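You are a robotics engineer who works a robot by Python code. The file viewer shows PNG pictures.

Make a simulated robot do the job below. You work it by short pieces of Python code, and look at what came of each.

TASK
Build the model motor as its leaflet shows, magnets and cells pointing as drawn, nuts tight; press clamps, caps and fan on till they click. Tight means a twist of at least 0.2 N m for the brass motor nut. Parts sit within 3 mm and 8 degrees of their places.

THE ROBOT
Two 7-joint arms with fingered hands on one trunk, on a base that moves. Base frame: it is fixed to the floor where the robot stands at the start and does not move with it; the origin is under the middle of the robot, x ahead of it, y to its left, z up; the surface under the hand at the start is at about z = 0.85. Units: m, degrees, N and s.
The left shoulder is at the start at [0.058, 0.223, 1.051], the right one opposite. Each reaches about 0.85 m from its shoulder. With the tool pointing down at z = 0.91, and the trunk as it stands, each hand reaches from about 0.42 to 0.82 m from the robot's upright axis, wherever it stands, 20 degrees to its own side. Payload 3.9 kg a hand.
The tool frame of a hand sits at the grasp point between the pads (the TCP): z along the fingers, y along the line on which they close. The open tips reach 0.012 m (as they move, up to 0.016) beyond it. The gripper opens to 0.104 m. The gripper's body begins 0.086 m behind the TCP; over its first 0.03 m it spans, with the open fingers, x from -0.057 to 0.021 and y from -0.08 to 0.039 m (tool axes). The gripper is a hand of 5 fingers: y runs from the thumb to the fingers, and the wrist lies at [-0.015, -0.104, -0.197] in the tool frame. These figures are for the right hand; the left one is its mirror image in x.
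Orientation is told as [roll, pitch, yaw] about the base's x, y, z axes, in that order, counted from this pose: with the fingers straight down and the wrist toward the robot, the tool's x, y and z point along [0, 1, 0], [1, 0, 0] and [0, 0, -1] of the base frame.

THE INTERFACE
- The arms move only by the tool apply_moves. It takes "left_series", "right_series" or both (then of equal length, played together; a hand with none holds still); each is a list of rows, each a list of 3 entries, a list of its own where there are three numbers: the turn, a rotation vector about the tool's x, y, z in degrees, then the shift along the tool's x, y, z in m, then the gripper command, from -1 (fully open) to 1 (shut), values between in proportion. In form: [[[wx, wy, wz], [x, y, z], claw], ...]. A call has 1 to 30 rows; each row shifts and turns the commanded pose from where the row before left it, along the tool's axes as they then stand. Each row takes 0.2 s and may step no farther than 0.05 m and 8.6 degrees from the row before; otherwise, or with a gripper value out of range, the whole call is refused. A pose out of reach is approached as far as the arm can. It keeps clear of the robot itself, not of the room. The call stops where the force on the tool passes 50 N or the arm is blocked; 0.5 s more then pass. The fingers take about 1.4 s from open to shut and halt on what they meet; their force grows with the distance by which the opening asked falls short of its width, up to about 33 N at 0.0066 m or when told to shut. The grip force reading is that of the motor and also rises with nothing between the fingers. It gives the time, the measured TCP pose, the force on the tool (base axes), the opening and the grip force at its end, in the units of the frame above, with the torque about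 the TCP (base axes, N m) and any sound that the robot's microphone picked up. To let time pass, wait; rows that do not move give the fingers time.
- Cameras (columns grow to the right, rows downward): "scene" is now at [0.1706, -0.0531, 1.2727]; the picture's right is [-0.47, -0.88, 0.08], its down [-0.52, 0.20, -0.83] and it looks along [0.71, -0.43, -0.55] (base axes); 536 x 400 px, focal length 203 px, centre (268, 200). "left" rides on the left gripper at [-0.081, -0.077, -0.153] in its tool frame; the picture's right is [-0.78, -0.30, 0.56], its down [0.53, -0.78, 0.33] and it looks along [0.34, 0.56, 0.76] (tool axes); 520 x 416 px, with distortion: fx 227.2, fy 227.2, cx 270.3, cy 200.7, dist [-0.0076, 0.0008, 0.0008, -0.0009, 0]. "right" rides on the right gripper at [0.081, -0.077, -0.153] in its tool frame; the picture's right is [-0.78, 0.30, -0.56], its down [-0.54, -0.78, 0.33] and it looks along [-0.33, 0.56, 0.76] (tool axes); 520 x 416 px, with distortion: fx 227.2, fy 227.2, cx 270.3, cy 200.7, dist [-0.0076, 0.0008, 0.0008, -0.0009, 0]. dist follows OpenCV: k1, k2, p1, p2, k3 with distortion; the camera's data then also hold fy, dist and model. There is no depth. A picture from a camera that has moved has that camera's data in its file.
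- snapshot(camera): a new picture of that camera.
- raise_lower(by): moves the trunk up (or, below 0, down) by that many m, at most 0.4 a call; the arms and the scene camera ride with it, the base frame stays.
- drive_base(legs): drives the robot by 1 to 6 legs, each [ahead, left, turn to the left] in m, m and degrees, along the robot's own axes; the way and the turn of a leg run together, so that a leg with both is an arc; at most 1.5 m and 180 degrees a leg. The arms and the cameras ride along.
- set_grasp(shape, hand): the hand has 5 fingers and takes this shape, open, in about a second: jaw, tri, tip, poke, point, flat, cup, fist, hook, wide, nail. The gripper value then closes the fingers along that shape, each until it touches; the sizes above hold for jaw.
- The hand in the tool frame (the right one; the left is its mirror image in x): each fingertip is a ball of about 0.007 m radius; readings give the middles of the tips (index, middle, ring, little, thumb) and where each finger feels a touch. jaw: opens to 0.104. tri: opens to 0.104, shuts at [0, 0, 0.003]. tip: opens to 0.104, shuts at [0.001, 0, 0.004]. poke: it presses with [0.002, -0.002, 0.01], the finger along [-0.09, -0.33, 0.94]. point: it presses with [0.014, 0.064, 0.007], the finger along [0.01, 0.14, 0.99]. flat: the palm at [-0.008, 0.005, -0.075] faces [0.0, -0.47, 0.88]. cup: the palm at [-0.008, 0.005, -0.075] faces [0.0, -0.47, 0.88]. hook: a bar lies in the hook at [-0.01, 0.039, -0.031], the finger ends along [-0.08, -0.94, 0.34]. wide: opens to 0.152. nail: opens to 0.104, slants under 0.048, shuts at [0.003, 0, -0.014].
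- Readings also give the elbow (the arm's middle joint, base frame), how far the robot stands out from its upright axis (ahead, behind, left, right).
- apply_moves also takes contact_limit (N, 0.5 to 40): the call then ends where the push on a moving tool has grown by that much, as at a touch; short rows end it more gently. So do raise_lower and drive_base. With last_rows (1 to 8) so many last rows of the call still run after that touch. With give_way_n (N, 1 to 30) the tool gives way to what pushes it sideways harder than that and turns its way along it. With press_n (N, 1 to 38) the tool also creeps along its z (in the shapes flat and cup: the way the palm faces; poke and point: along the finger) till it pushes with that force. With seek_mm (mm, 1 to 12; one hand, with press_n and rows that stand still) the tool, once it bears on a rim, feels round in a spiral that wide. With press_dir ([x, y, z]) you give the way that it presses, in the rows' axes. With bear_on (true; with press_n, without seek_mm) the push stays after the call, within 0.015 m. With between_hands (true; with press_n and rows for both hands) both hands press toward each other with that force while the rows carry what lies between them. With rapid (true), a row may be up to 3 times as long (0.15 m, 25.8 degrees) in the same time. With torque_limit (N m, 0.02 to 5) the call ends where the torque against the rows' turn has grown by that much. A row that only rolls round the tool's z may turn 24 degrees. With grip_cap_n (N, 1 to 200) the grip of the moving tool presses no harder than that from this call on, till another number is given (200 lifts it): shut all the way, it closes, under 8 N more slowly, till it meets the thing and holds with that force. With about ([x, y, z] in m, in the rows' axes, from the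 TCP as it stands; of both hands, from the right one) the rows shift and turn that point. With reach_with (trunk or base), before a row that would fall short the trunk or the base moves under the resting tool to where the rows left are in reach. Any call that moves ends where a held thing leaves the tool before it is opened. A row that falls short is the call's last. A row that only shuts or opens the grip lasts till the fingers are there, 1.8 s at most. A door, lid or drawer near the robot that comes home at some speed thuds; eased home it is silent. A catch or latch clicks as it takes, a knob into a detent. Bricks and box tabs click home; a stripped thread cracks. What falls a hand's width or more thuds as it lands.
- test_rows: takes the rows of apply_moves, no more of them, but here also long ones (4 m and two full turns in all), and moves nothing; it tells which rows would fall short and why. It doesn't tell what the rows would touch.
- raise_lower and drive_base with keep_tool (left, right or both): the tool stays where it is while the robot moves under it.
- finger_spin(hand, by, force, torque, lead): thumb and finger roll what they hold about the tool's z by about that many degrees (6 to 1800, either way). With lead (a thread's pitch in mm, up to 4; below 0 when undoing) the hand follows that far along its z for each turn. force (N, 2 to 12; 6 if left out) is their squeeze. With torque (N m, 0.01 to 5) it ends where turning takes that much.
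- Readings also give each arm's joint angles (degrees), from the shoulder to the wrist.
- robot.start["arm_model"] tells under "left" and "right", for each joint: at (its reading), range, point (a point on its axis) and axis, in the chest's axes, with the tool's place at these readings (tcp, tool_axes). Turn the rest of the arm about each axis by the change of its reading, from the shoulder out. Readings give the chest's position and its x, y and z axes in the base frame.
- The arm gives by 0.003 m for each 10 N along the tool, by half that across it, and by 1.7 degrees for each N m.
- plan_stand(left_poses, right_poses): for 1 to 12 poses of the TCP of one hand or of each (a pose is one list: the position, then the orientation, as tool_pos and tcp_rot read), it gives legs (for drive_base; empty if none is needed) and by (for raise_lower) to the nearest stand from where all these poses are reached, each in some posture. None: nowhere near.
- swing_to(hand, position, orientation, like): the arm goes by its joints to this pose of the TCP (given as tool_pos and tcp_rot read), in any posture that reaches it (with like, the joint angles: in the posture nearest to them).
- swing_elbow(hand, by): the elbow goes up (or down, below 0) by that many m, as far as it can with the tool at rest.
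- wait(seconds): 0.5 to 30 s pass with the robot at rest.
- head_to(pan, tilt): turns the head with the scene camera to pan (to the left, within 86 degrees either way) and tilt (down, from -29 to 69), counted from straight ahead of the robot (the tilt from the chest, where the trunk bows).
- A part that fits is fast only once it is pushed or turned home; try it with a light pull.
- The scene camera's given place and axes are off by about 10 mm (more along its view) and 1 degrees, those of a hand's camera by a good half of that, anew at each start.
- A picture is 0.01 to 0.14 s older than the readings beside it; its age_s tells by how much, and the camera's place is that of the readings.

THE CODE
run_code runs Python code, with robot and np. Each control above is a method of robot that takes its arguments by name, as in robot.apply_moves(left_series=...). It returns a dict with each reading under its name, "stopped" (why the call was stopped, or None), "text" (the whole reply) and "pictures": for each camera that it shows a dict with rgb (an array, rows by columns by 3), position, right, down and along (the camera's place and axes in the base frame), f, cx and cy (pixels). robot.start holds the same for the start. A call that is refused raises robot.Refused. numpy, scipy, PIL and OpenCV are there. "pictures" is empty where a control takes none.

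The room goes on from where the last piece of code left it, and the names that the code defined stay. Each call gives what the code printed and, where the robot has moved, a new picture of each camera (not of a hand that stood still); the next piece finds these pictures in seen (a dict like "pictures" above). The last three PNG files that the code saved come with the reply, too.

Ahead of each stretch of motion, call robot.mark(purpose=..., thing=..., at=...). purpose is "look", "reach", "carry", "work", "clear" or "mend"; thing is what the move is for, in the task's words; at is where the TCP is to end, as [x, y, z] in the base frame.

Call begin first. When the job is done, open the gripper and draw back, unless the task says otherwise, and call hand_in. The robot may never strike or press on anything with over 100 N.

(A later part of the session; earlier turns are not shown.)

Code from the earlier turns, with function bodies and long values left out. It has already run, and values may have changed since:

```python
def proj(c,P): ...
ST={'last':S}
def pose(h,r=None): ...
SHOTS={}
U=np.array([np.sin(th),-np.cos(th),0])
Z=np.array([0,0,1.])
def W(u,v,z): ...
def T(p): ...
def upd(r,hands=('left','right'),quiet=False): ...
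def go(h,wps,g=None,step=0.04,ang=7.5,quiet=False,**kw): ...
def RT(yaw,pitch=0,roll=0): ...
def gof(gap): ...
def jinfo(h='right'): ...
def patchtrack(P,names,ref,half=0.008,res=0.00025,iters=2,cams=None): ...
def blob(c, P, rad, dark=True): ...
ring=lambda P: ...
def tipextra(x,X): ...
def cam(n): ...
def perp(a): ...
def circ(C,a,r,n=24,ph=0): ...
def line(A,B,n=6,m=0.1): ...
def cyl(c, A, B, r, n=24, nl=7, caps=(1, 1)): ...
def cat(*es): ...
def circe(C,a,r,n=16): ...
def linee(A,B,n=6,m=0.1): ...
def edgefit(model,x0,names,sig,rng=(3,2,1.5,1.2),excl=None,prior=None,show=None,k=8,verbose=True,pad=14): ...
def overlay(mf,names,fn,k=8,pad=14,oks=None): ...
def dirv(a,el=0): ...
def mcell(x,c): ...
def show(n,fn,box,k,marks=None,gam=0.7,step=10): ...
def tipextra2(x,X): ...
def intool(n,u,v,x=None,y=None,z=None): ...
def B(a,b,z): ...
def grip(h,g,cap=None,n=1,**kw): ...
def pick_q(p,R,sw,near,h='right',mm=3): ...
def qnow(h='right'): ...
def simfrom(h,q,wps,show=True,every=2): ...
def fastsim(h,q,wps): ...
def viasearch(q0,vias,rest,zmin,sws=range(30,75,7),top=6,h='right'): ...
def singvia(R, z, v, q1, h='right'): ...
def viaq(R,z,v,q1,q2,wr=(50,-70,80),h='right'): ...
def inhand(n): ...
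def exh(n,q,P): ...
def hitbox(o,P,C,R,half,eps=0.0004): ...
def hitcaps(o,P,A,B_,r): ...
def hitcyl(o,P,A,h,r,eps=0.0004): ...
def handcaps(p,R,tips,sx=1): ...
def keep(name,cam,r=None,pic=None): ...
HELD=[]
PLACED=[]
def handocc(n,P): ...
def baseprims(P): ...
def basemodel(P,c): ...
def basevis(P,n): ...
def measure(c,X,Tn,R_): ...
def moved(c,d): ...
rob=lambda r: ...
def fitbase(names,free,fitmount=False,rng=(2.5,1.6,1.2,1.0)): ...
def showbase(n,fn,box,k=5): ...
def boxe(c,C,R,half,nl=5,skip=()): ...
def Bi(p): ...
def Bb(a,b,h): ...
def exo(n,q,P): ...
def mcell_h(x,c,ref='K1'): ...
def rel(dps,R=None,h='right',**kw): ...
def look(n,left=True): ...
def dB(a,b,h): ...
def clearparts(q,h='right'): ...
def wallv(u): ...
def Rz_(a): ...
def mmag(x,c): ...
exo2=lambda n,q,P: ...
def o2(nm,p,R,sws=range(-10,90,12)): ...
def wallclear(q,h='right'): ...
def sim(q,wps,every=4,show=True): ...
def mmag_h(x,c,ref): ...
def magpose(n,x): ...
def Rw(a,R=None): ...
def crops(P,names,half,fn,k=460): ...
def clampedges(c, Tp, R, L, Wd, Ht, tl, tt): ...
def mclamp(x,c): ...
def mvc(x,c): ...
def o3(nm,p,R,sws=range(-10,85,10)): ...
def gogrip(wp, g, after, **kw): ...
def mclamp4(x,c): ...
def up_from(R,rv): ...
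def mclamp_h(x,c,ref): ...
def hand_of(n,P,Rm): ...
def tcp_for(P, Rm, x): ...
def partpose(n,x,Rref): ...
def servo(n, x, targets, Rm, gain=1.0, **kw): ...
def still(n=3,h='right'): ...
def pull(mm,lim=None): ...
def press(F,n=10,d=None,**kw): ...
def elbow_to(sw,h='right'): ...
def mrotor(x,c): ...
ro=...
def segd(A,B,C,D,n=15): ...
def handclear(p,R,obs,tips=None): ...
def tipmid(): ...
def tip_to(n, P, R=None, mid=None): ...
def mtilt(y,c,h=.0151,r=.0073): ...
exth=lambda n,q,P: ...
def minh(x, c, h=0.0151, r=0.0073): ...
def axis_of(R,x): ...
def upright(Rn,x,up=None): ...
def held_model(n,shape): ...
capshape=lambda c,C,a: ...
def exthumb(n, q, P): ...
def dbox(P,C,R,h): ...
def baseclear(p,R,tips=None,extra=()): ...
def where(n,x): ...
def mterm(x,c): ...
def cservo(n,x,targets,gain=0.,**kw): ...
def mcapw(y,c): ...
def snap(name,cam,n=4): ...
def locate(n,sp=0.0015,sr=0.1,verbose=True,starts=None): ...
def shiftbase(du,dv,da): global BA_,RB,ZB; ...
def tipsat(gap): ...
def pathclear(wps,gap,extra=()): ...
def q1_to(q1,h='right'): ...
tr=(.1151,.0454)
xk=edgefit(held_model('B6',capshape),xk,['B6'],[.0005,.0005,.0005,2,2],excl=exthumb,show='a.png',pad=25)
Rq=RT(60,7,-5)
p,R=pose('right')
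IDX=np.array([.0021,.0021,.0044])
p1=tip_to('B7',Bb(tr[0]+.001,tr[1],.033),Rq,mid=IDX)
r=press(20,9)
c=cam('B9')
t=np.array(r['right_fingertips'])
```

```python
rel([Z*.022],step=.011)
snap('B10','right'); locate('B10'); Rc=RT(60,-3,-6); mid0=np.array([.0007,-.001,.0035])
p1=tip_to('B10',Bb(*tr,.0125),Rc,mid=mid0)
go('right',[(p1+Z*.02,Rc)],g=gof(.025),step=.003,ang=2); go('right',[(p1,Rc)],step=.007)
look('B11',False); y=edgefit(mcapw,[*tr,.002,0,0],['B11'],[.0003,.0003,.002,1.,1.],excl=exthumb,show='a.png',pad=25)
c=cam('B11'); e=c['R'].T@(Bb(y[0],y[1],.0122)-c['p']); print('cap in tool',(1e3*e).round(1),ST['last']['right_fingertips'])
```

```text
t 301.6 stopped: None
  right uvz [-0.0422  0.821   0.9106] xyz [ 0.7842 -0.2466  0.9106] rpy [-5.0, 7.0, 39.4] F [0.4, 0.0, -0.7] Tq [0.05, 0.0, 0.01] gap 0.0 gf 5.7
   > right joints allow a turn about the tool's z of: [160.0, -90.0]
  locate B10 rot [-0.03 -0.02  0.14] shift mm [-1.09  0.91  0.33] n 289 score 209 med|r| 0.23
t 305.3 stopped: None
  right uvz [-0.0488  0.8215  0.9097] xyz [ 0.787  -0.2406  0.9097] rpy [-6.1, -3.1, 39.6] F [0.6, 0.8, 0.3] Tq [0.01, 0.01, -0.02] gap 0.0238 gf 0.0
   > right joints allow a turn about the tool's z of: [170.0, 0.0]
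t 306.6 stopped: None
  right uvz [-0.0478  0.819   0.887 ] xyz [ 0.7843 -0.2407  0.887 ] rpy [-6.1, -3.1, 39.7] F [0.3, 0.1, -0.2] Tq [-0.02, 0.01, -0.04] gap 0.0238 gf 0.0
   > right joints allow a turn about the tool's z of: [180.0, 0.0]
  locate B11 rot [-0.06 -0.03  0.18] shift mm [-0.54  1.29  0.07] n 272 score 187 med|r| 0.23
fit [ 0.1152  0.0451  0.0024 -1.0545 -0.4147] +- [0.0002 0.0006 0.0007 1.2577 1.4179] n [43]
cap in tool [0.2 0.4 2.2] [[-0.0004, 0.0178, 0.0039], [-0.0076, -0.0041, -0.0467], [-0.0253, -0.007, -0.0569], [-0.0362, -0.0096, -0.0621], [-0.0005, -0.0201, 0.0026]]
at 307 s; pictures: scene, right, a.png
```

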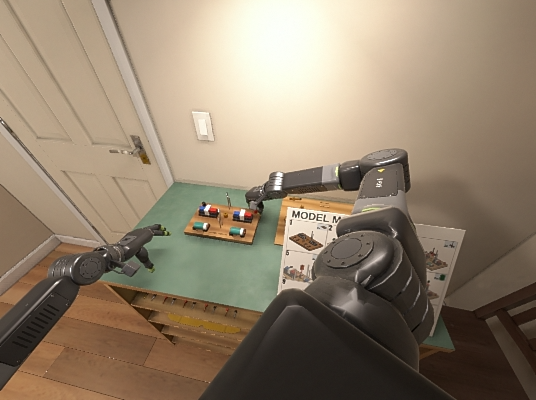

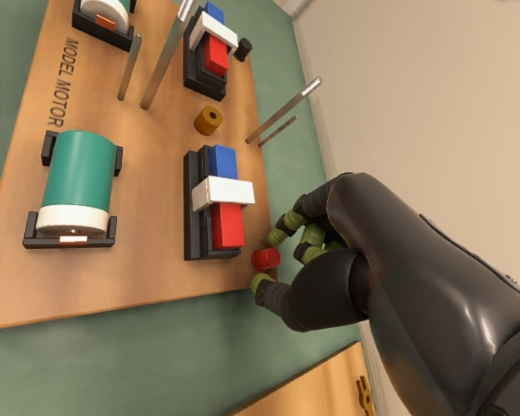

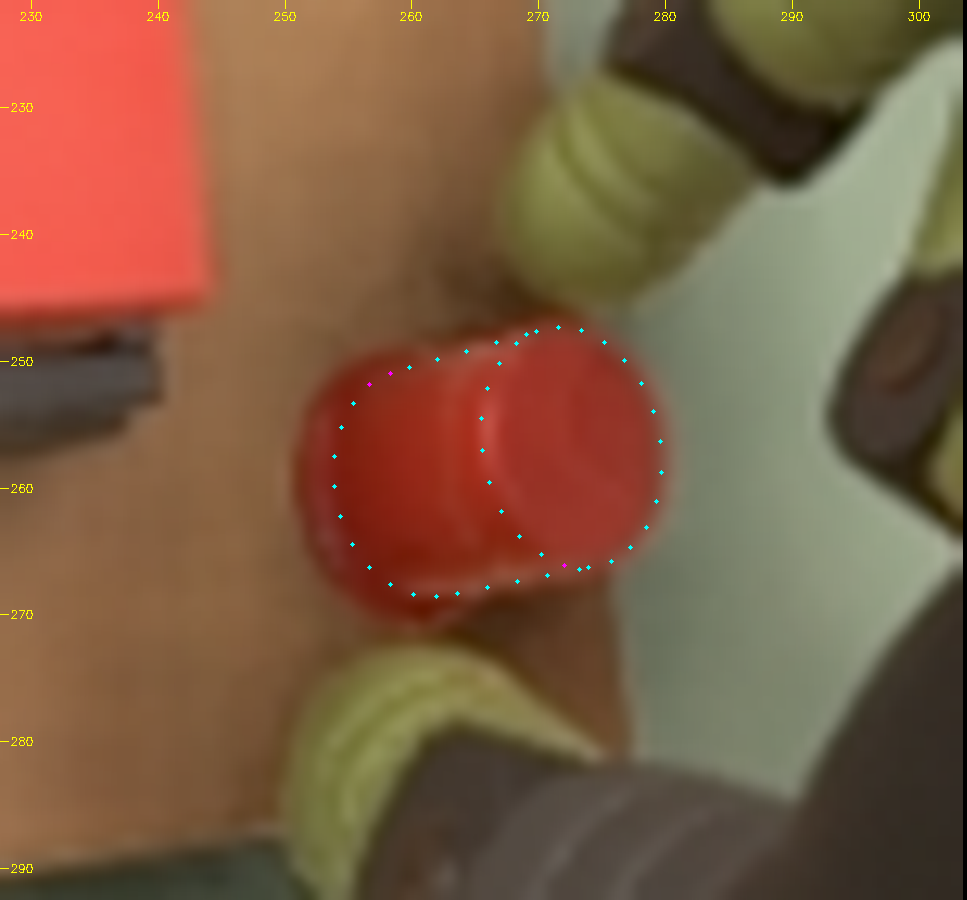

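```python
p,R=pose('right'); go('right',[(p+R@np.array([-.0003,.0012,0]),R)],g=1,grip_cap_n=6); grip('right',1)
z0=pose('right')[0][2]; r=press(3,7,Z); print('rise mm',1e3*(pose('right')[0][2]-z0),r['right_fingertips'][0],r['right_fingertips'][4])
snap('B12','right'); show('B12','a.png',(230,220,310,300),10)
```

```text
t 307.3 stopped: None
  right uvz [-0.0485  0.8203  0.8865] xyz [ 0.7857 -0.2405  0.8865] rpy [-6.1, -3.1, 39.6] F [-0.4, -1.1, -0.5] Tq [-0.02, -0.02, -0.02] gap 0.0111 gf 0.0
   > right_touch: [[0.0013, 0.0072, 0.0024], -, -, -, [0.0003, -0.0078, 0.0026]]
   > right joints allow a turn about the tool's z of: [180.0, 0.0]
t 308.8 stopped: None
  right uvz [-0.0486  0.8204  0.8864] xyz [ 0.7859 -0.2404  0.8864] rpy [-6.2, -3.1, 39.7] F [-1.8, -1.9, -0.2] Tq [0.0, 0.01, 0.0] gap 0.0101 gf 6.2
   > left_mean force: [-0.15, 0.02, -0.13]
   > right_mean force: [-0.54, -0.76, 0.08]
   > right_touch: [[0.0013, 0.0071, 0.002], -, -, -, [0.0001, -0.0074, 0.0021]]
   > right joints allow a turn about the tool's z of: [180.0, 0.0]
  tips [[0.0009, 0.0114, 0.0036], [-0.0076, -0.0036, -0.0581], [-0.025, -0.0058, -0.0663], [-0.0374, -0.0059, -0.0702], [-0.0002, -0.013, 0.0029]]
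t 310.5 stopped: None
  right uvz [-0.0481  0.8204  0.8885] xyz [ 0.7857 -0.2409  0.8885] rpy [-6.1, -3.2, 39.8] F [-0.3, -3.0, -3.4] Tq [-0.04, -0.02, 0.02] gap 0.0095 gf 5.7
   > left_mean force: [-0.11, -0.21, -0.24]
   > right_mean force: [-0.6, -1.81, -3.21]
   > right_touch: [[0.0006, 0.0073, 0.0038], -, -, -, [-0.0004, -0.008, 0.0029]]
   > right joints allow a turn about the tool's z of: [180.0, 0.0]
rise mm 2.0999999999999908 [0.0011, 0.0128, 0.0042] [0.0005, -0.0137, 0.0027]
at 311 s; pictures: scene, right, a.png
```

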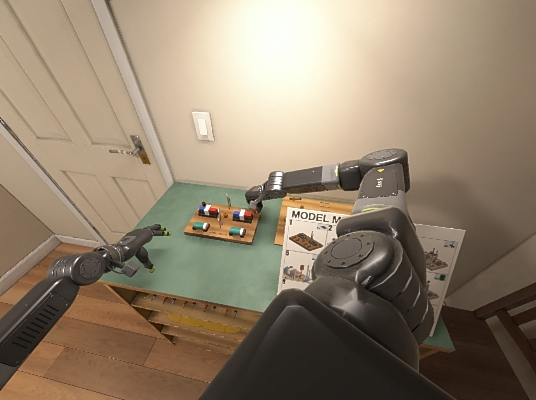

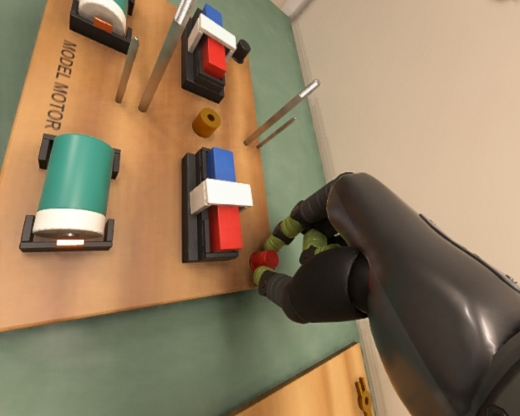

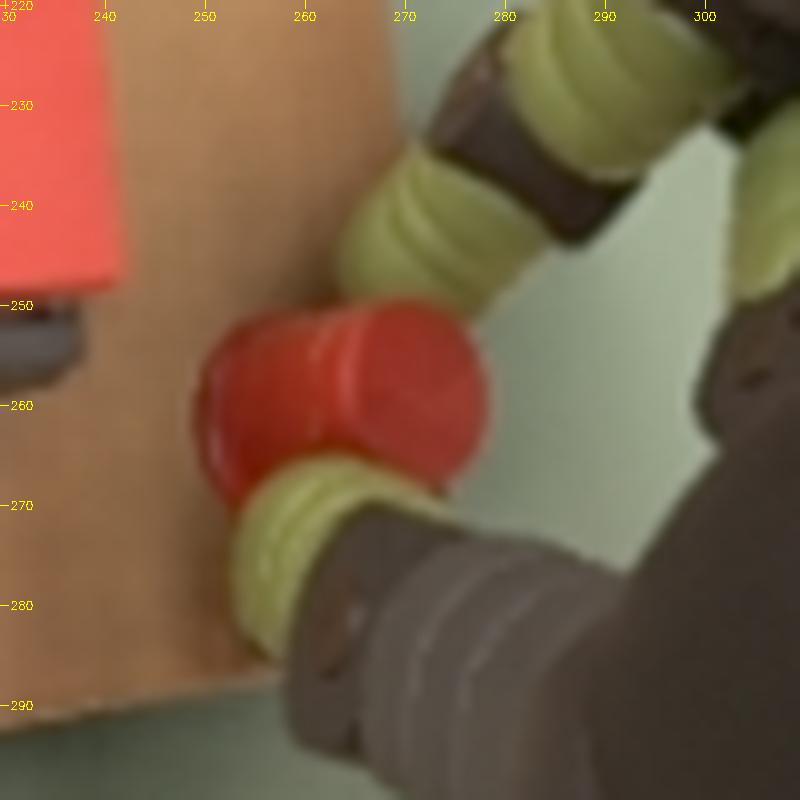

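```python
robot.mark(purpose='clear',thing='red cap',at=Bb(.115,.046,.08).tolist())
press(1,3); grip('right',gof(.024)); jinfo()
PLACED.append(('cyl',Bb(.115,.046,.002),.0151,.0073))
P=W(.4502,.9302,.90); good=[]
for n,s in SHOTS.items():
    if s['cam']!='right': continue
    c=cam(n); d=(P-c['position'])@c['along']
    if d<.05: continue
    q=proj(c,P)[0]
    if 20<q[0]<500 and 20<q[1]<400 and not handocc(n,P[None])[0]: good.append((round(d,2),n))
good.sort(); print(good); crops(P,[n for d,n in good[:6]],.055,'a.png')
for yw in (-30,0,30,45,60): o3('pick %d'%yw,W(.4502,.9302,.945),RT(yw,-4,0),range(30,80,15))
for yw in (0,30,45): o3('place %d'%yw,Bb(0,0,.088),RT(yw,-4,0),range(45,100,15))
```

```text
t 311.7 stopped: None
  right uvz [-0.0485  0.8206  0.8856] xyz [ 0.786  -0.2406  0.8856] rpy [-6.1, -3.2, 39.7] F [0.8, -2.4, 2.5] Tq [-0.01, 0.03, 0.01] gap 0.0102 gf 5.9
   > left_mean force: [0.05, -0.1, 0.09]
   > right_mean force: [-0.59, -1.54, -0.36]
   > right_touch: [[0.0006, 0.0073, 0.0022], -, -, -, [0.0004, -0.0069, 0.0021]]
   > right joints allow a turn about the tool's z of: [180.0, 0.0]
t 313.2 stopped: None
  right uvz [-0.0497  0.8198  0.8851] xyz [ 0.7857 -0.2392  0.8851] rpy [-6.2, -3.0, 39.8] F [0.2, 0.4, 0.8] Tq [0.02, 0.03, 0.02] gap 0.0276 gf 0.0
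   > left_mean force: [-0.08, -0.06, 0.0]
   > right_mean force: [0.08, -0.57, 1.42]
   > right_touch: [-, -, -, -, [0.0036, -0.0235, 0.0121]]
   > right joints allow a turn about the tool's z of: [180.0, 0.0]
  tips [[0.0, 0.0186, 0.0042], [-0.0089, -0.004, -0.0485], [-0.0251, -0.0076, -0.0561], [-0.0368, -0.0083, -0.0624], [-0.0006, -0.0208, 0.0032]]
  joints [47.6, 81.1, -75.2, 92.9, 49.7, -28.9, 37.1] sw 74 clear 42 tips [[0.0, 0.0186, 0.0042], [-0.0089, -0.004, -0.0485], [-0.0251, -0.0076, -0.0561], [-0.0368, -0.0083, -0.0624], [-0.0006, -0.0208, 0.0032]] trunk [-0.375, 0.016]
[(np.float64(0.17), 'G12'), (np.float64(0.2), 'G11'), (np.float64(0.47), 'P2'), (np.float64(0.51), 'P1'), (np.float64(0.55), 'L3'), (np.float64(0.58), 'L2'), (np.float64(0.63), 'L1'), (np.float64(0.66), 'H1')]
pick -30
     sw  30 leaf +100 wall  +24 [38, 113, -99, 77] [-117, 23, -82]  [63, -23, 98]
     sw  45 leaf  +85 wall  +24 [59, 115, -107, 77] [-120, 32, -92]  [60, -32, 88]
     sw  60 leaf  +64 wall  +24 [78, 118, -112, 77] [-124, 40, -101]  [56, -40, 79]
     sw  75 leaf  +40 wall  +24 [95, 122, -115, 77] [-129, 48, -109]  [51, -48, 71]
pick 0
     sw  30 leaf  +88 wall  +22 [50, 115, -112, 71] [-9, 6, 143]
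     sw  45 leaf  +74 wall  +22 [67, 118, -115, 71] [114, -12, 8]
     sw  60 leaf  +54 wall  +22 [82, 122, -115, 71] [-86, 21, -164]  [94, -21, 16]
     sw  75 leaf  +33 wall  +22 [96, 125, -114, 71] [-97, 30, -164]  [83, -30, 16]
pick 30
     sw  30 leaf  +83 wall  +28 [64, 110, -126, 51] [16, 38, 94]
     sw  45 leaf  +69 wall  +28 [77, 114, -124, 51] [-6, 37, 105]
     sw  60 leaf  +52 wall  +28 [89, 117, -122, 51] [-28, 39, 115]  [152, -39, -65]
     sw  75 leaf  +33 wall  +28 [101, 120, -118, 51] [-47, 43, 123]  [133, -43, -57]
pick 45
     sw  30 leaf  +70 wall  +22 [83, 105, -144, 33] [14, 57, 86]
     sw  45 leaf  +60 wall  +22 [92, 108, -138, 33] [-3, 57, 91]
     sw  60 leaf  +47 wall  +22 [100, 111, -132, 33] [-20, 58, 96]  [160, -58, -84]
     sw  75 leaf  +34 wall  +22 [109, 113, -125, 33] [-37, 60, 101]  [143, -60, -79]
pick 60
place 0
     sw  60 leaf +110 wall +170 [104, 49, -132, 90] [-122, 72, -63]  [58, -72, 117]
     sw  75 leaf  +79 wall +170 [90, 54, -110, 90] [-131, 81, -70]  [49, -81, 110]
     sw  90 leaf  +37 wall +170 [73, 55, -85, 90] [-141, 88, -78]  [39, -88, 102]
place 30
     sw  45 leaf +110 wall +177 [-61, 131, 24, 97] [-130, 42, -74]  [50, -42, 106]
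     sw  60 leaf  +91 wall +177 [109, 58, -138, 97] [-132, 51, -84]  [48, -51, 96]
     sw  75 leaf  +67 wall +177 [91, 64, -112, 97] [-136, 59, -94]  [44, -59, 86]
     sw  90 leaf  +37 wall +177 [66, 65, -79, 97] [-141, 67, -104]  [39, -67, 76]
place 45
     sw  45 leaf +103 wall +170 [-59, 128, 21, 96] [-134, 29, -85]  [46, -29, 95]
     sw  60 leaf  +87 wall +170 [111, 61, -140, 96] [-132, 38, -99]  [48, -38, 81]
     sw  75 leaf  +66 wall +170 [91, 68, -112, 96] [-133, 47, -111]  [47, -47, 69]
     sw  90 leaf  +37 wall +170 [63, 68, -74, 96] [-136, 55, -121]  [44, -55, 59]
at 313 s; pictures: scene, right, a.png
```

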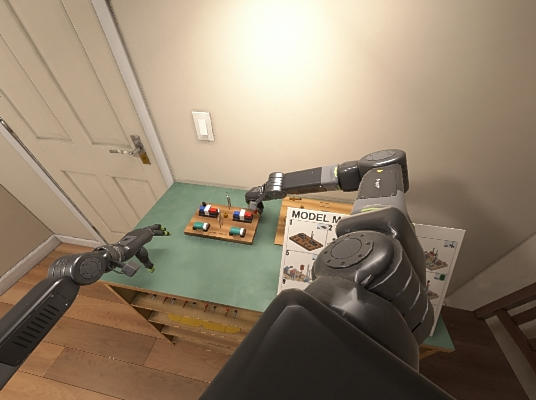

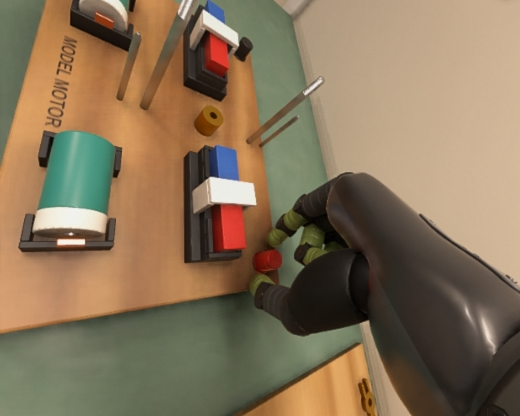

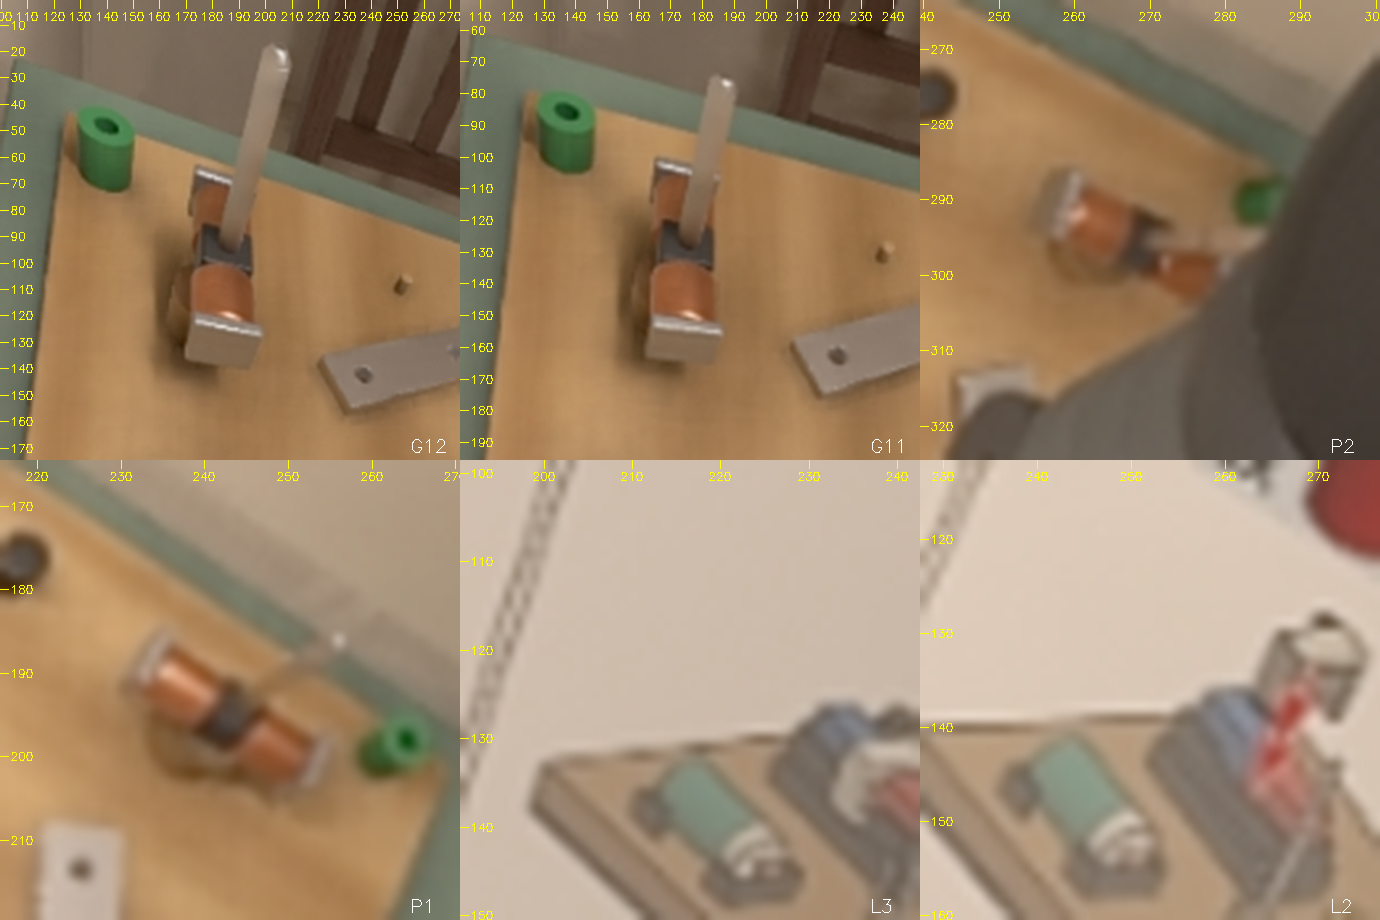

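```python
p0,R0_=pose('right'); yw=-20; Rk=RT(yw,-3,0); pk=W(.4502,.9302,.942); pb=Bb(0,0,.086)
wpA=[(p0+Z*.06,R0_),(W(.1,.86,.98),RT(35,-3,-3)),(W(.3,.90,.99),RT(0,-3,0)),(pk+Z*.035,Rk)]
q=sim(qnow(),wpA+[(pk,Rk)],4)
wpB=[(pk+Z*.045,Rk),(W(.3,.89,1.03),Rk),(W(.05,.83,1.04),RT(yw,-3,0)),(pb+Z*.085+U*.02,Rk),(pb+Z*.02,Rk),(pb,Rk)]
sim(q,wpB,4)
for yw_ in (-30,-20,-10): print(yw_,baseclear(pb,RT(yw_,-3,0),tipsat(.02)))
```

```text
[-0.049  0.819  0.929] yaw   60 [ 51  84 -73  97  56 -34  32] sw 77 leaf 58 wall 126
   [0.047 0.846 0.968] yaw   44 [ 51  99 -75 103  56 -33  46] sw 69 leaf 81 wall 103
   [0.161 0.872 0.983] yaw   24 [ 51 111 -82 104  55 -31  61] sw 61 leaf 92 wall 83
   [0.276 0.895 0.989] yaw    4 [ 52 119 -89  99  57 -30  71] sw 54 leaf 99 wall 55
   [0.392 0.918 0.982] yaw  -12 [ 52 120 -97  87  65 -25  72] sw 46 leaf 104 wall 32
   [0.45  0.93  0.942] yaw  -20 [  54  115 -108   75   69  -20   76] sw 38 leaf 88 wall 21
   err 0.0000 min leaf 48 wall 21 margin 26 end [  54  115 -108   75   69  -20   76] sw 38
   [0.425 0.923 0.994] yaw  -20 [ 49 121 -96  83  70 -27  74] sw 44 leaf 115 wall 28
   [0.316 0.894 1.025] yaw  -20 [ 47 122 -82 101  59 -47  89] sw 55 leaf 124 wall 56
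   [0.202 0.867 1.034] yaw  -20 [ 46 113 -68 109  55 -67  99] sw 66 leaf 113 wall 82
   [0.088 0.839 1.038] yaw  -20 [ 47  94 -55 110  51 -89 103] sw 83 leaf 100 wall 108
   [-0.025  0.808  1.041] yaw  -20 [  54   71  -51  103   41 -108  102] sw 101 leaf 36 wall 137
   [-0.138  0.775  1.044] yaw  -20 [  64   50  -56   89   33 -115  101] sw 111 leaf 12 wall 168
   [-0.163  0.774  0.959] yaw  -20 [  59   45  -59   80   29 -106  105] sw 109 leaf -21 wall 170
   err 0.0020 min leaf -21 wall 21 margin 0 end [  59   45  -59   80   29 -106  105] sw 109
-30 {'studB': (np.float64(13.2), 1), 'studF': (np.float64(12.7), 13)}
-20 {'studB': (np.float64(9.0), 1), 'studF': (np.float64(9.3), 13)}
-10 {'studB': (np.float64(5.9), 1), 'studF': (np.float64(6.8), 13)}
at 313 s; pictures: none, as the robot has not moved
```

```python
yw=-24; Rk=RT(yw,-3,0); pv=pk+Z*.035
wpA=[(p0+Z*.06,R0_),(W(.1,.86,.98),RT(35,-3,-3)),(W(.3,.90,.99),RT(0,-3,0)),(pv,Rk)]
q=sim(qnow(),wpA,40)
wpB=[(pk+Z*.045,Rk),(W(.3,.89,1.02),RT(-15,-3,0)),(W(.05,.83,1.025),RT(0,-3,0)),(pb+Z*.07+U*.01,RT(-15,-3,0)),(pb+Z*.02,Rk),(pb,Rk)]
for sw in (66,72):
    q2=pick_q(pv,Rk,sw,q,'right',0); print(q2.round()); q3=sim(q2,[(pk,Rk)],40); sim(q3,wpB,8)
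```

```text
[0.45  0.93  0.977] yaw  -24 [  53  118 -101   78   71  -27   74] sw 44 leaf 106 wall 22
   err 0.0002 min leaf 48 wall 22 margin 27 end [  53  118 -101   78   71  -27   74] sw 44
[  79.  122. -106.   78.   63.  -41.   64.]
   [0.45  0.93  0.942] yaw  -24 [  82  119 -113   76   60  -36   69] sw 62 leaf 59 wall 22
   err 0.0000 min leaf 59 wall 22 margin 26 end [  82  119 -113   76   60  -36   69] sw 62
   [0.426 0.924 0.992] yaw  -23 [  78  123 -102   83   61  -44   66] sw 68 leaf 84 wall 28
   [0.204 0.867 1.022] yaw   -9 [ 76 113 -90 110  50 -65  83] sw 77 leaf 93 wall 81
   [-0.021  0.81   1.026] yaw   -5 [ 78  80 -85 108  46 -90  98] sw 88 leaf 77 wall 134
   [-0.163  0.774  0.959] yaw  -24 [  75   47  -85   78   46 -101  118] sw 91 leaf 33 wall 170
   err 0.0001 min leaf 33 wall 22 margin 12 end [  75   47  -85   78   46 -101  118] sw 91
[  86.  123. -107.   78.   60.  -44.   61.]
   [0.45  0.93  0.942] yaw  -24 [  89  121 -114   76   58  -40   65] sw 68 leaf 49 wall 22
   err 0.0000 min leaf 49 wall 22 margin 25 end [  89  121 -114   76   58  -40   65] sw 68
   [0.426 0.924 0.992] yaw  -23 [  84  124 -103   83   59  -48   63] sw 74 leaf 75 wall 28
   [0.204 0.867 1.022] yaw   -9 [ 83 113 -94 110  49 -67  81] sw 81 leaf 87 wall 81
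   [-0.021  0.81   1.026] yaw   -5 [ 84  80 -91 108  47 -89  99] sw 86 leaf 81 wall 134
   [-0.163  0.774  0.959] yaw  -24 [ 78  47 -91  78  49 -99 119] sw 87 leaf 45 wall 170
   err 0.0001 min leaf 45 wall 22 margin 14 end [ 78  47 -91  78  49 -99 119] sw 87
at 313 s; pictures: none, as the robot has not moved
```

```python
robot.mark(purpose='reach',thing='rotor',at=pk.tolist())
pv=pk+Z*.028; wpA[-1]=(pv,Rk)
rel([Z*.012],step=.012); gogrip(wpA,gof(.02),3); q1_to(86)
snap('R1','right'); x=edgefit(mrotor,ro,['R1'],[.003,.003,.0005,3,.0005,.0003,.0003],show='a.png',excl=exo); print(x-ro)
```

```text
t 314.8 stopped: None
  right uvz [-0.0487  0.8205  0.8964] xyz [ 0.786  -0.2403  0.8964] rpy [-6.2, -3.0, 39.8] F [0.9, 0.4, 0.6] Tq [0.01, -0.02, 0.01] gap 0.0244 gf 0.0
   > right joints allow a turn about the tool's z of: [180.0, 0.0]
t 319.2 stopped: None
  right uvz [0.4505 0.9296 0.9685] xyz [ 0.7143 -0.7463  0.9685] rpy [0.3, -2.8, -44.4] F [0.7, 0.0, -0.1] Tq [-0.01, 0.02, -0.01] gap 0.018 gf 0.1
   > right joints allow a turn about the tool's z of: [100.0, -10.0]
  elbow by -0.075 [  87.  123. -108.   79.   59.  -44.   62.]
t 320.8 stopped: None
  right uvz [0.4503 0.9297 0.9681] xyz [ 0.7144 -0.7461  0.9681] rpy [0.2, -2.7, -44.4] F [0.0, 0.9, 0.0] Tq [0.02, 0.04, 0.02] gap 0.018 gf 0.2
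  joints [88.5, 123.0, -109.4, 78.2, 58.3, -43.9, 62.2] sw 73 clear 62 tips [[0.0001, 0.017, 0.0035], [-0.0093, -0.0032, -0.0468], [-0.0252, -0.0071, -0.0555], [-0.0361, -0.0079, -0.0619], [-0.0002, -0.0182, 0.0026]] trunk [-0.375, 0.016]
fit [0.4483 0.9307 0.9486 0.4328 0.8855 0.0031 0.0076] +- [0.0007 0.0002 0.0009 0.8243 0.001  0.0001 0.0003] n [45]
[-0.0019  0.0005 -0.0003  0.6826  0.0001  0.     -0.0006]
at 321 s; pictures: scene, right, a.png
```

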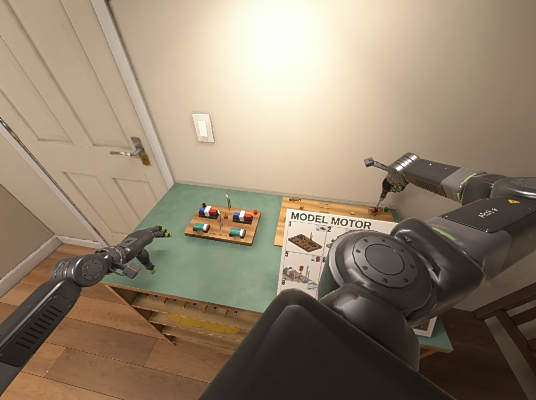

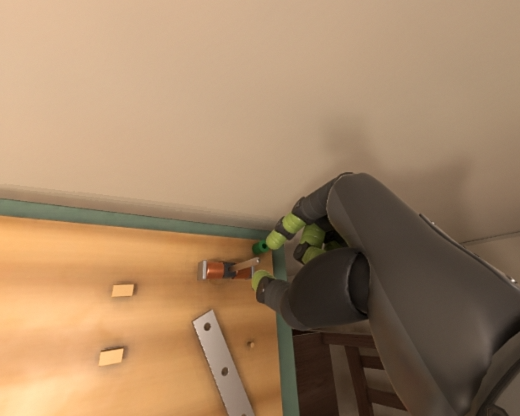

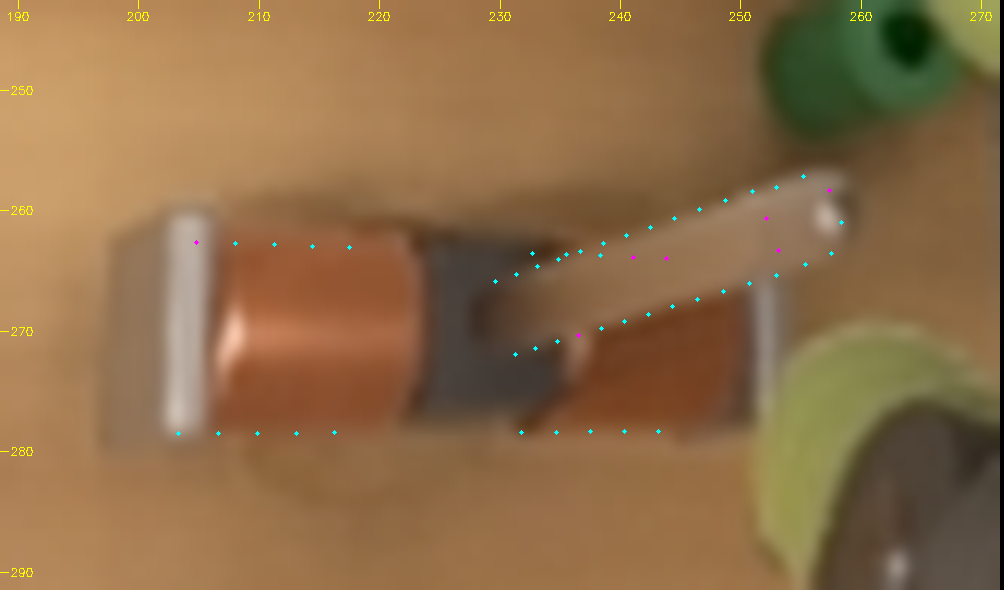

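```python
def rotoredges(c,C,Rm,s,low=False):
    # C: hub centre, Rm columns: arm axis, side, up; s: shape
    L,t,w,hh,hl,hw,hz,rc,top,rs=s; a,b,z=Rm.T
    es=[boxe(c,C+sg*a*(L-t/2),Rm,np.array([t/2,w,hh]),nl=5) for sg in (1,-1)]
    es+=[cyl(c,C+z*(hz+.001),C+z*(top-.003),rs,n=8,nl=14,caps=(0,0))]
    es+=[cyl(c,C+sg*a*(hl+.001),C+sg*a*(L-t-.002),rc,nl=5,caps=(0,0)) for sg in (1,-1)]
    es+=[linee(C+z*hz+sg*b*hw-a*hl,C+z*hz+sg*b*hw+a*hl,4,0.1) for sg in (1,-1)]
    if low: es+=[cyl(c,C-z*(LOWL-.003),C-z*(hz+.002),rs,n=8,nl=7,caps=(0,0))]
    P,Tn,vis=cat(*es); o=c['position']; d=o-P; Pn=P+d/np.linalg.norm(d,axis=1)[:,None]*.0025
    occ=hitcaps(o,Pn,C+z*hz,C+z*top,rs*.95)|hitcaps(o,Pn,C-a*(L-t-rc*.6),C+a*(L-t-rc*.6),rc*.93)
    return P,Tn,vis&~occ
def Rarm(deg): return np.c_[dirv(deg),dirv(deg+90),Z]
def mrot2(x,c):
    k={id(cam(n)['rgb']):i for i,n in enumerate(RN)}[id(c['rgb'])]
    return rotoredges(c,W(x[0]+x[14+2*k],x[1]+x[15+2*k],x[2]),Rarm(x[3]),x[4:14])
RN=['R1','G11','G12']; LOWL=.026
x0=np.r_[.4485,.9305,.8855,0,.029,.003,.009,.008,.007,.007,.008,.008,.0635,.003,0,0,.0015,0,.0015,0]
xs=edgefit(mrot2,x0,RN,[.002,.002,.002,2]+[.002]*8+[.0005,.0002]+[1e-5,1e-5]+[.001]*4,rng=(3,3,2,1.5,1.2),show='a.png',excl=exo,k=6,pad=6); print((1e3*xs).round(1))
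```

```text
fit [ 0.4492  0.931   0.8847  0.7594  0.0274  0.0001  0.0089  0.008   0.007   0.007   0.0082  0.0085  0.0635  0.0031  0.      0.      0.0013 -0.0004  0.0006
 -0.001 ] +- [0.0009 0.0003 0.0018 0.1912 0.0003 0.0002 0.0001 0.0002 0.004  0.0002 0.0009 0.0001 0.001  0.0001 0.     0.     0.0006 0.0005 0.0009 0.0006] n [79, 93, 96]
[449.2 931.  884.7 759.4  27.4   0.1   8.9   8.    7.    7.    8.2   8.5  63.5   3.1   0.    0.    1.3  -0.4   0.6  -1. ]
at 321 s; pictures: a.png
```

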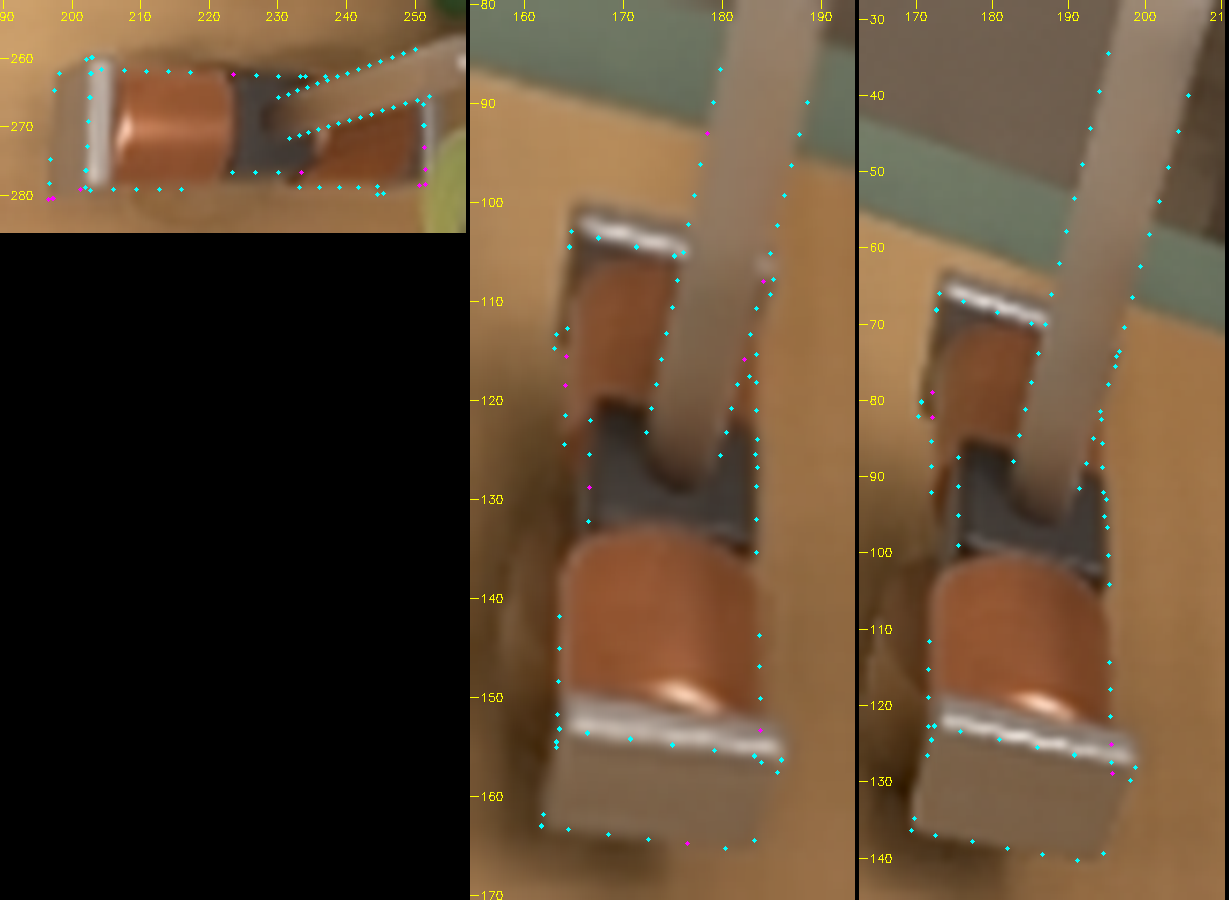

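```python
RS=np.array([.028,.003,.009,.0083,.007,.007,.0082,.0085,.0635,.0031])
mrw=lambda x,c: rotoredges(c,W(*x[:3]),Rarm(x[3]),RS)
xr=edgefit(mrw,[.4488,.931,.8853,.7],['R1'],[.002,.002,.0004,2],excl=exo)
mid0=np.array([.0008,-.001,.0033]); R=pose('right')[1]; p1=tip_to('R1',W(xr[0],xr[1],.939),mid=mid0)
go('right',[(p1+Z*.014,R),(p1,R)],step=.006,contact_limit=2.5)
snap('R2','right'); xr=edgefit(mrw,xr,['R2'],[.002,.002,.0004,2],excl=exo,show='a.png',pad=25); c=cam('R2')
print('shaft in tool',(1e3*c['R'].T@(W(xr[0],xr[1],.939)-c['p'])).round(1),'mid',(1e3*tipmid()).round(1))
```

```text
fit [0.4497 0.9311 0.8853 1.8244] +- [0.0003 0.0002 0.0008 0.6222] n [82]
t 322.4 stopped: None
  right uvz [0.4507 0.9319 0.9425] xyz [ 0.7163 -0.7473  0.9425] rpy [0.3, -2.8, -44.4] F [0.4, -0.5, -0.7] Tq [0.0, -0.04, 0.04] gap 0.018 gf 0.1
   > right joints allow a turn about the tool's z of: [80.0, -20.0]
fit [0.4501 0.9306 0.8853 0.3799] +- [0.0003 0.0002 0.0008 0.6056] n [75]
shaft in tool [ 0.  -1.6  3.4] mid [-0.  -0.6  3. ]
at 322 s; pictures: scene, right, a.png
```

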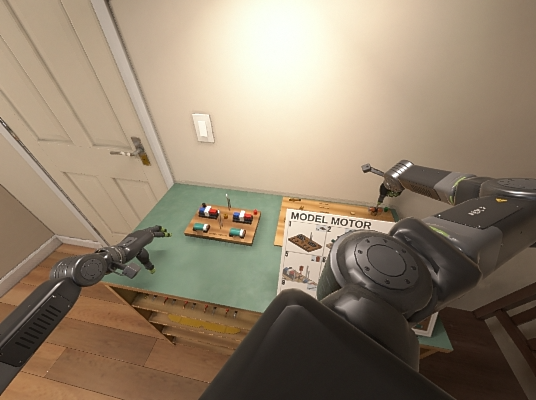

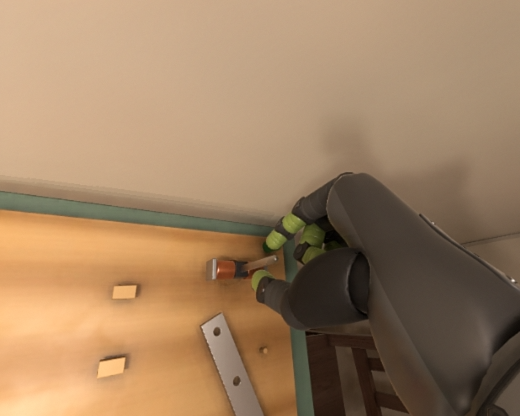

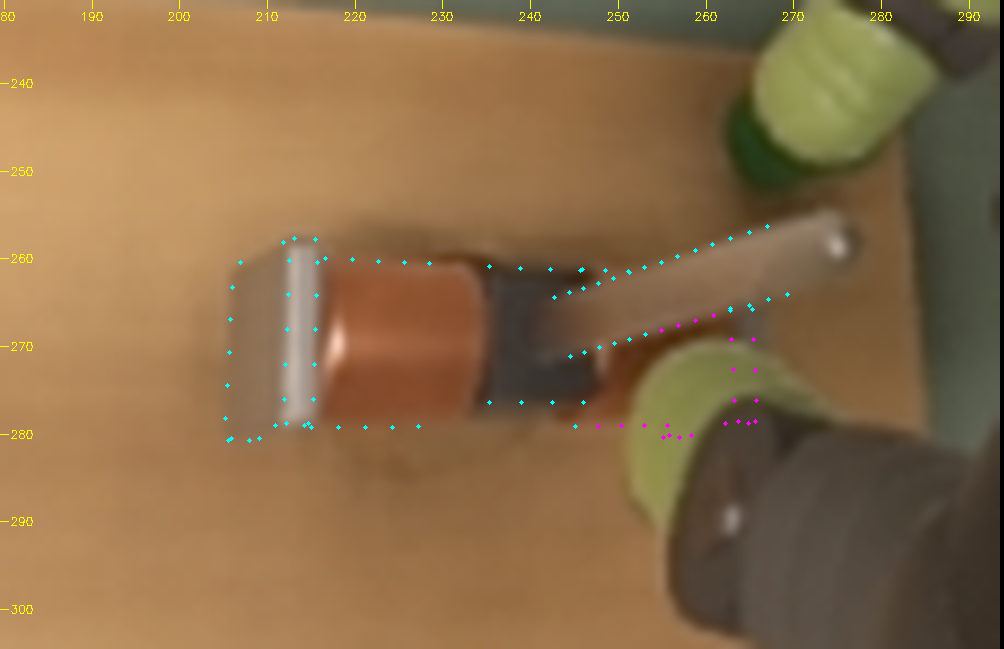

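```python
p,R=pose('right'); go('right',[(p+R@np.array([-.0008,-.0003,0]),R)],g=1,grip_cap_n=5.5); r=grip('right',1)
snap('R3','right'); c=cam('R3')
Rarm0=Rarm(xr[3]); xh=hand_of('R3',W(*xr[:3]),Rarm0); print(xh)
def held_rotor(n,low=False):
    p,R=cam(n)['p'],cam(n)['R']; return lambda x,c: rotoredges(c,p+R@x[:3],up_from(R,x[3:6]),RS,low and c['cam']=='left')
xh=edgefit(held_rotor('R3'),xh,['R3'],[.001,.001,.0004,1,1,5],excl=exo,show='a.png',pad=25)
```

```text
t 323.9 stopped: None
  right uvz [0.4509 0.9318 0.9426] xyz [ 0.7162 -0.7474  0.9426] rpy [0.3, -2.8, -44.4] F [-0.6, 0.7, -0.1] Tq [0.0, -0.01, -0.02] gap 0.0 gf 6.2
   > right_touch: [[-0.0002, 0.0023, 0.0038], -, -, -, [-0.001, -0.0039, 0.0035]]
   > right joints allow a turn about the tool's z of: [80.0, -20.0]
t 324.4 stopped: None
  right uvz [0.451  0.9317 0.9426] xyz [ 0.7161 -0.7475  0.9426] rpy [0.3, -2.8, -44.4] F [0.4, -0.3, 1.2] Tq [-0.02, -0.01, 0.0] gap 0.0 gf 5.5
   > left_mean force: [0.05, 0.22, 0.25]
   > right_mean force: [0.37, 0.36, -0.06]
   > right_touch: [[-0.0003, 0.0008, 0.0038], -, -, -, [-0.0011, -0.0033, 0.003]]
   > right joints allow a turn about the tool's z of: [80.0, -20.0]
  tips [[0.0002, 0.0063, 0.0062], [-0.0086, -0.0034, -0.0573], [-0.0253, -0.0061, -0.0632], [-0.0365, -0.0059, -0.0689], [-0.0001, -0.0096, 0.0033]]
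[ 0.     -0.0042  0.0571  2.3153 -1.8698 65.6136]
fit [-0.0005 -0.0045  0.0572  2.8531 -1.2859 63.2984] +- [0.0004 0.0003 0.0008 1.2239 0.9615 0.6248] n [56]
at 324 s; pictures: scene, right, a.png
```

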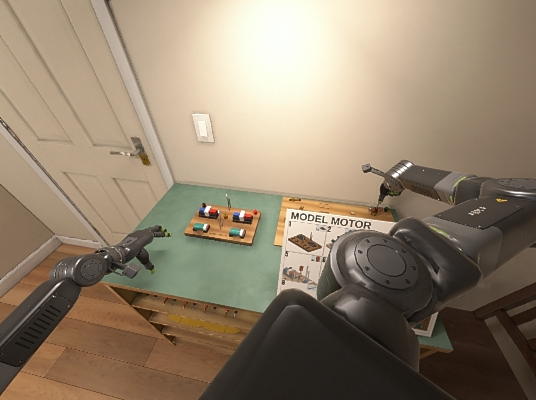

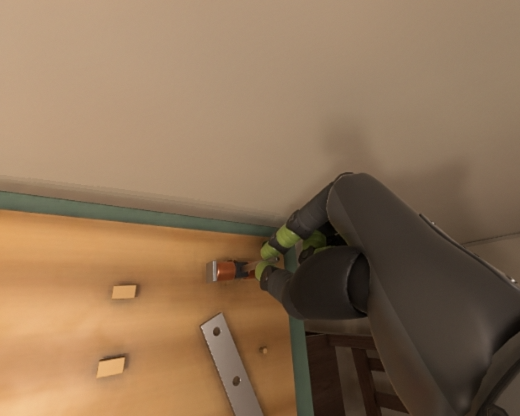

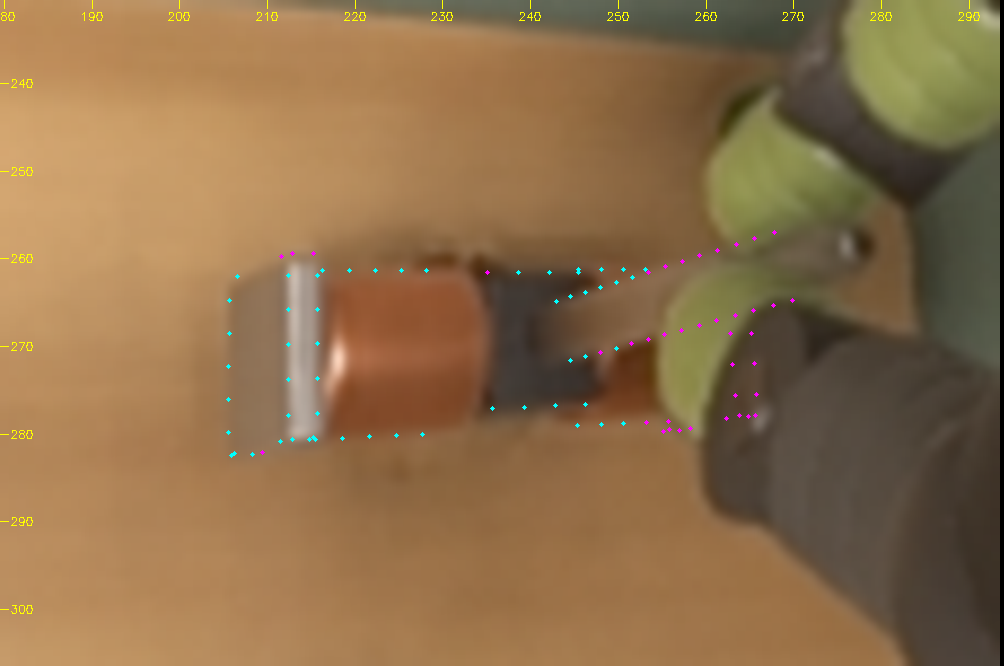

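```python
robot.mark(purpose='carry',thing='rotor',at=pb.tolist())
r=rel([Z*.008,Z*.018,Z*.04],step=.007); r=upd(robot.wait(seconds=.5),('right',)); jinfo()
snap('R4','right'); xh2=edgefit(held_rotor('R4'),xh,['R4'],[.002,.002,.001,3,3,8],excl=exo,show='a.png',pad=25,rng=(4,3,2,1.5,1.2)); print(xh2-xh)
```

```text
t 326.3 stopped: None
  right uvz [0.4518 0.9327 0.9834] xyz [ 0.7167 -0.7486  0.9834] rpy [0.3, -2.8, -44.4] F [-0.1, -0.1, -0.3] Tq [0.0, -0.01, -0.01] gap 0.0 gf 5.6
   > right_touch: [[-0.0004, 0.0012, 0.0038], -, -, -, [-0.0015, -0.0038, 0.003]]
   > right joints allow a turn about the tool's z of: [90.0, -20.0]
t 326.8 stopped: None
  right uvz [0.4522 0.9326 0.9833] xyz [ 0.7165 -0.7489  0.9833] rpy [0.3, -2.8, -44.4] F [-0.6, 0.3, 0.8] Tq [0.0, -0.01, -0.02] gap 0.0 gf 5.1
   > left_mean force: [0.04, -0.03, 0.12]
   > right_mean force: [-0.36, 0.24, -0.6]
   > right_touch: [[0.0002, 0.0008, 0.0041], -, -, -, [-0.001, -0.0037, 0.0024]]
  joints [86.6, 123.2, -106.5, 78.4, 59.9, -45.0, 60.8] sw 73 clear 72 tips [[0.0002, 0.0063, 0.0062], [-0.009, -0.0033, -0.0585], [-0.0247, -0.0043, -0.0642], [-0.0375, -0.005, -0.0701], [-0.0001, -0.0096, 0.0033]] trunk [-0.381, 0.01]
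fit [-0.0011 -0.0065  0.0574  4.7235 -2.3504 61.8951] +- [0.0007 0.0004 0.0017 1.6244 1.0339 0.5787] n [58]
[-0.0007 -0.002   0.0002  1.8704 -1.0645 -1.4034]
at 327 s; pictures: scene, right, a.png
```

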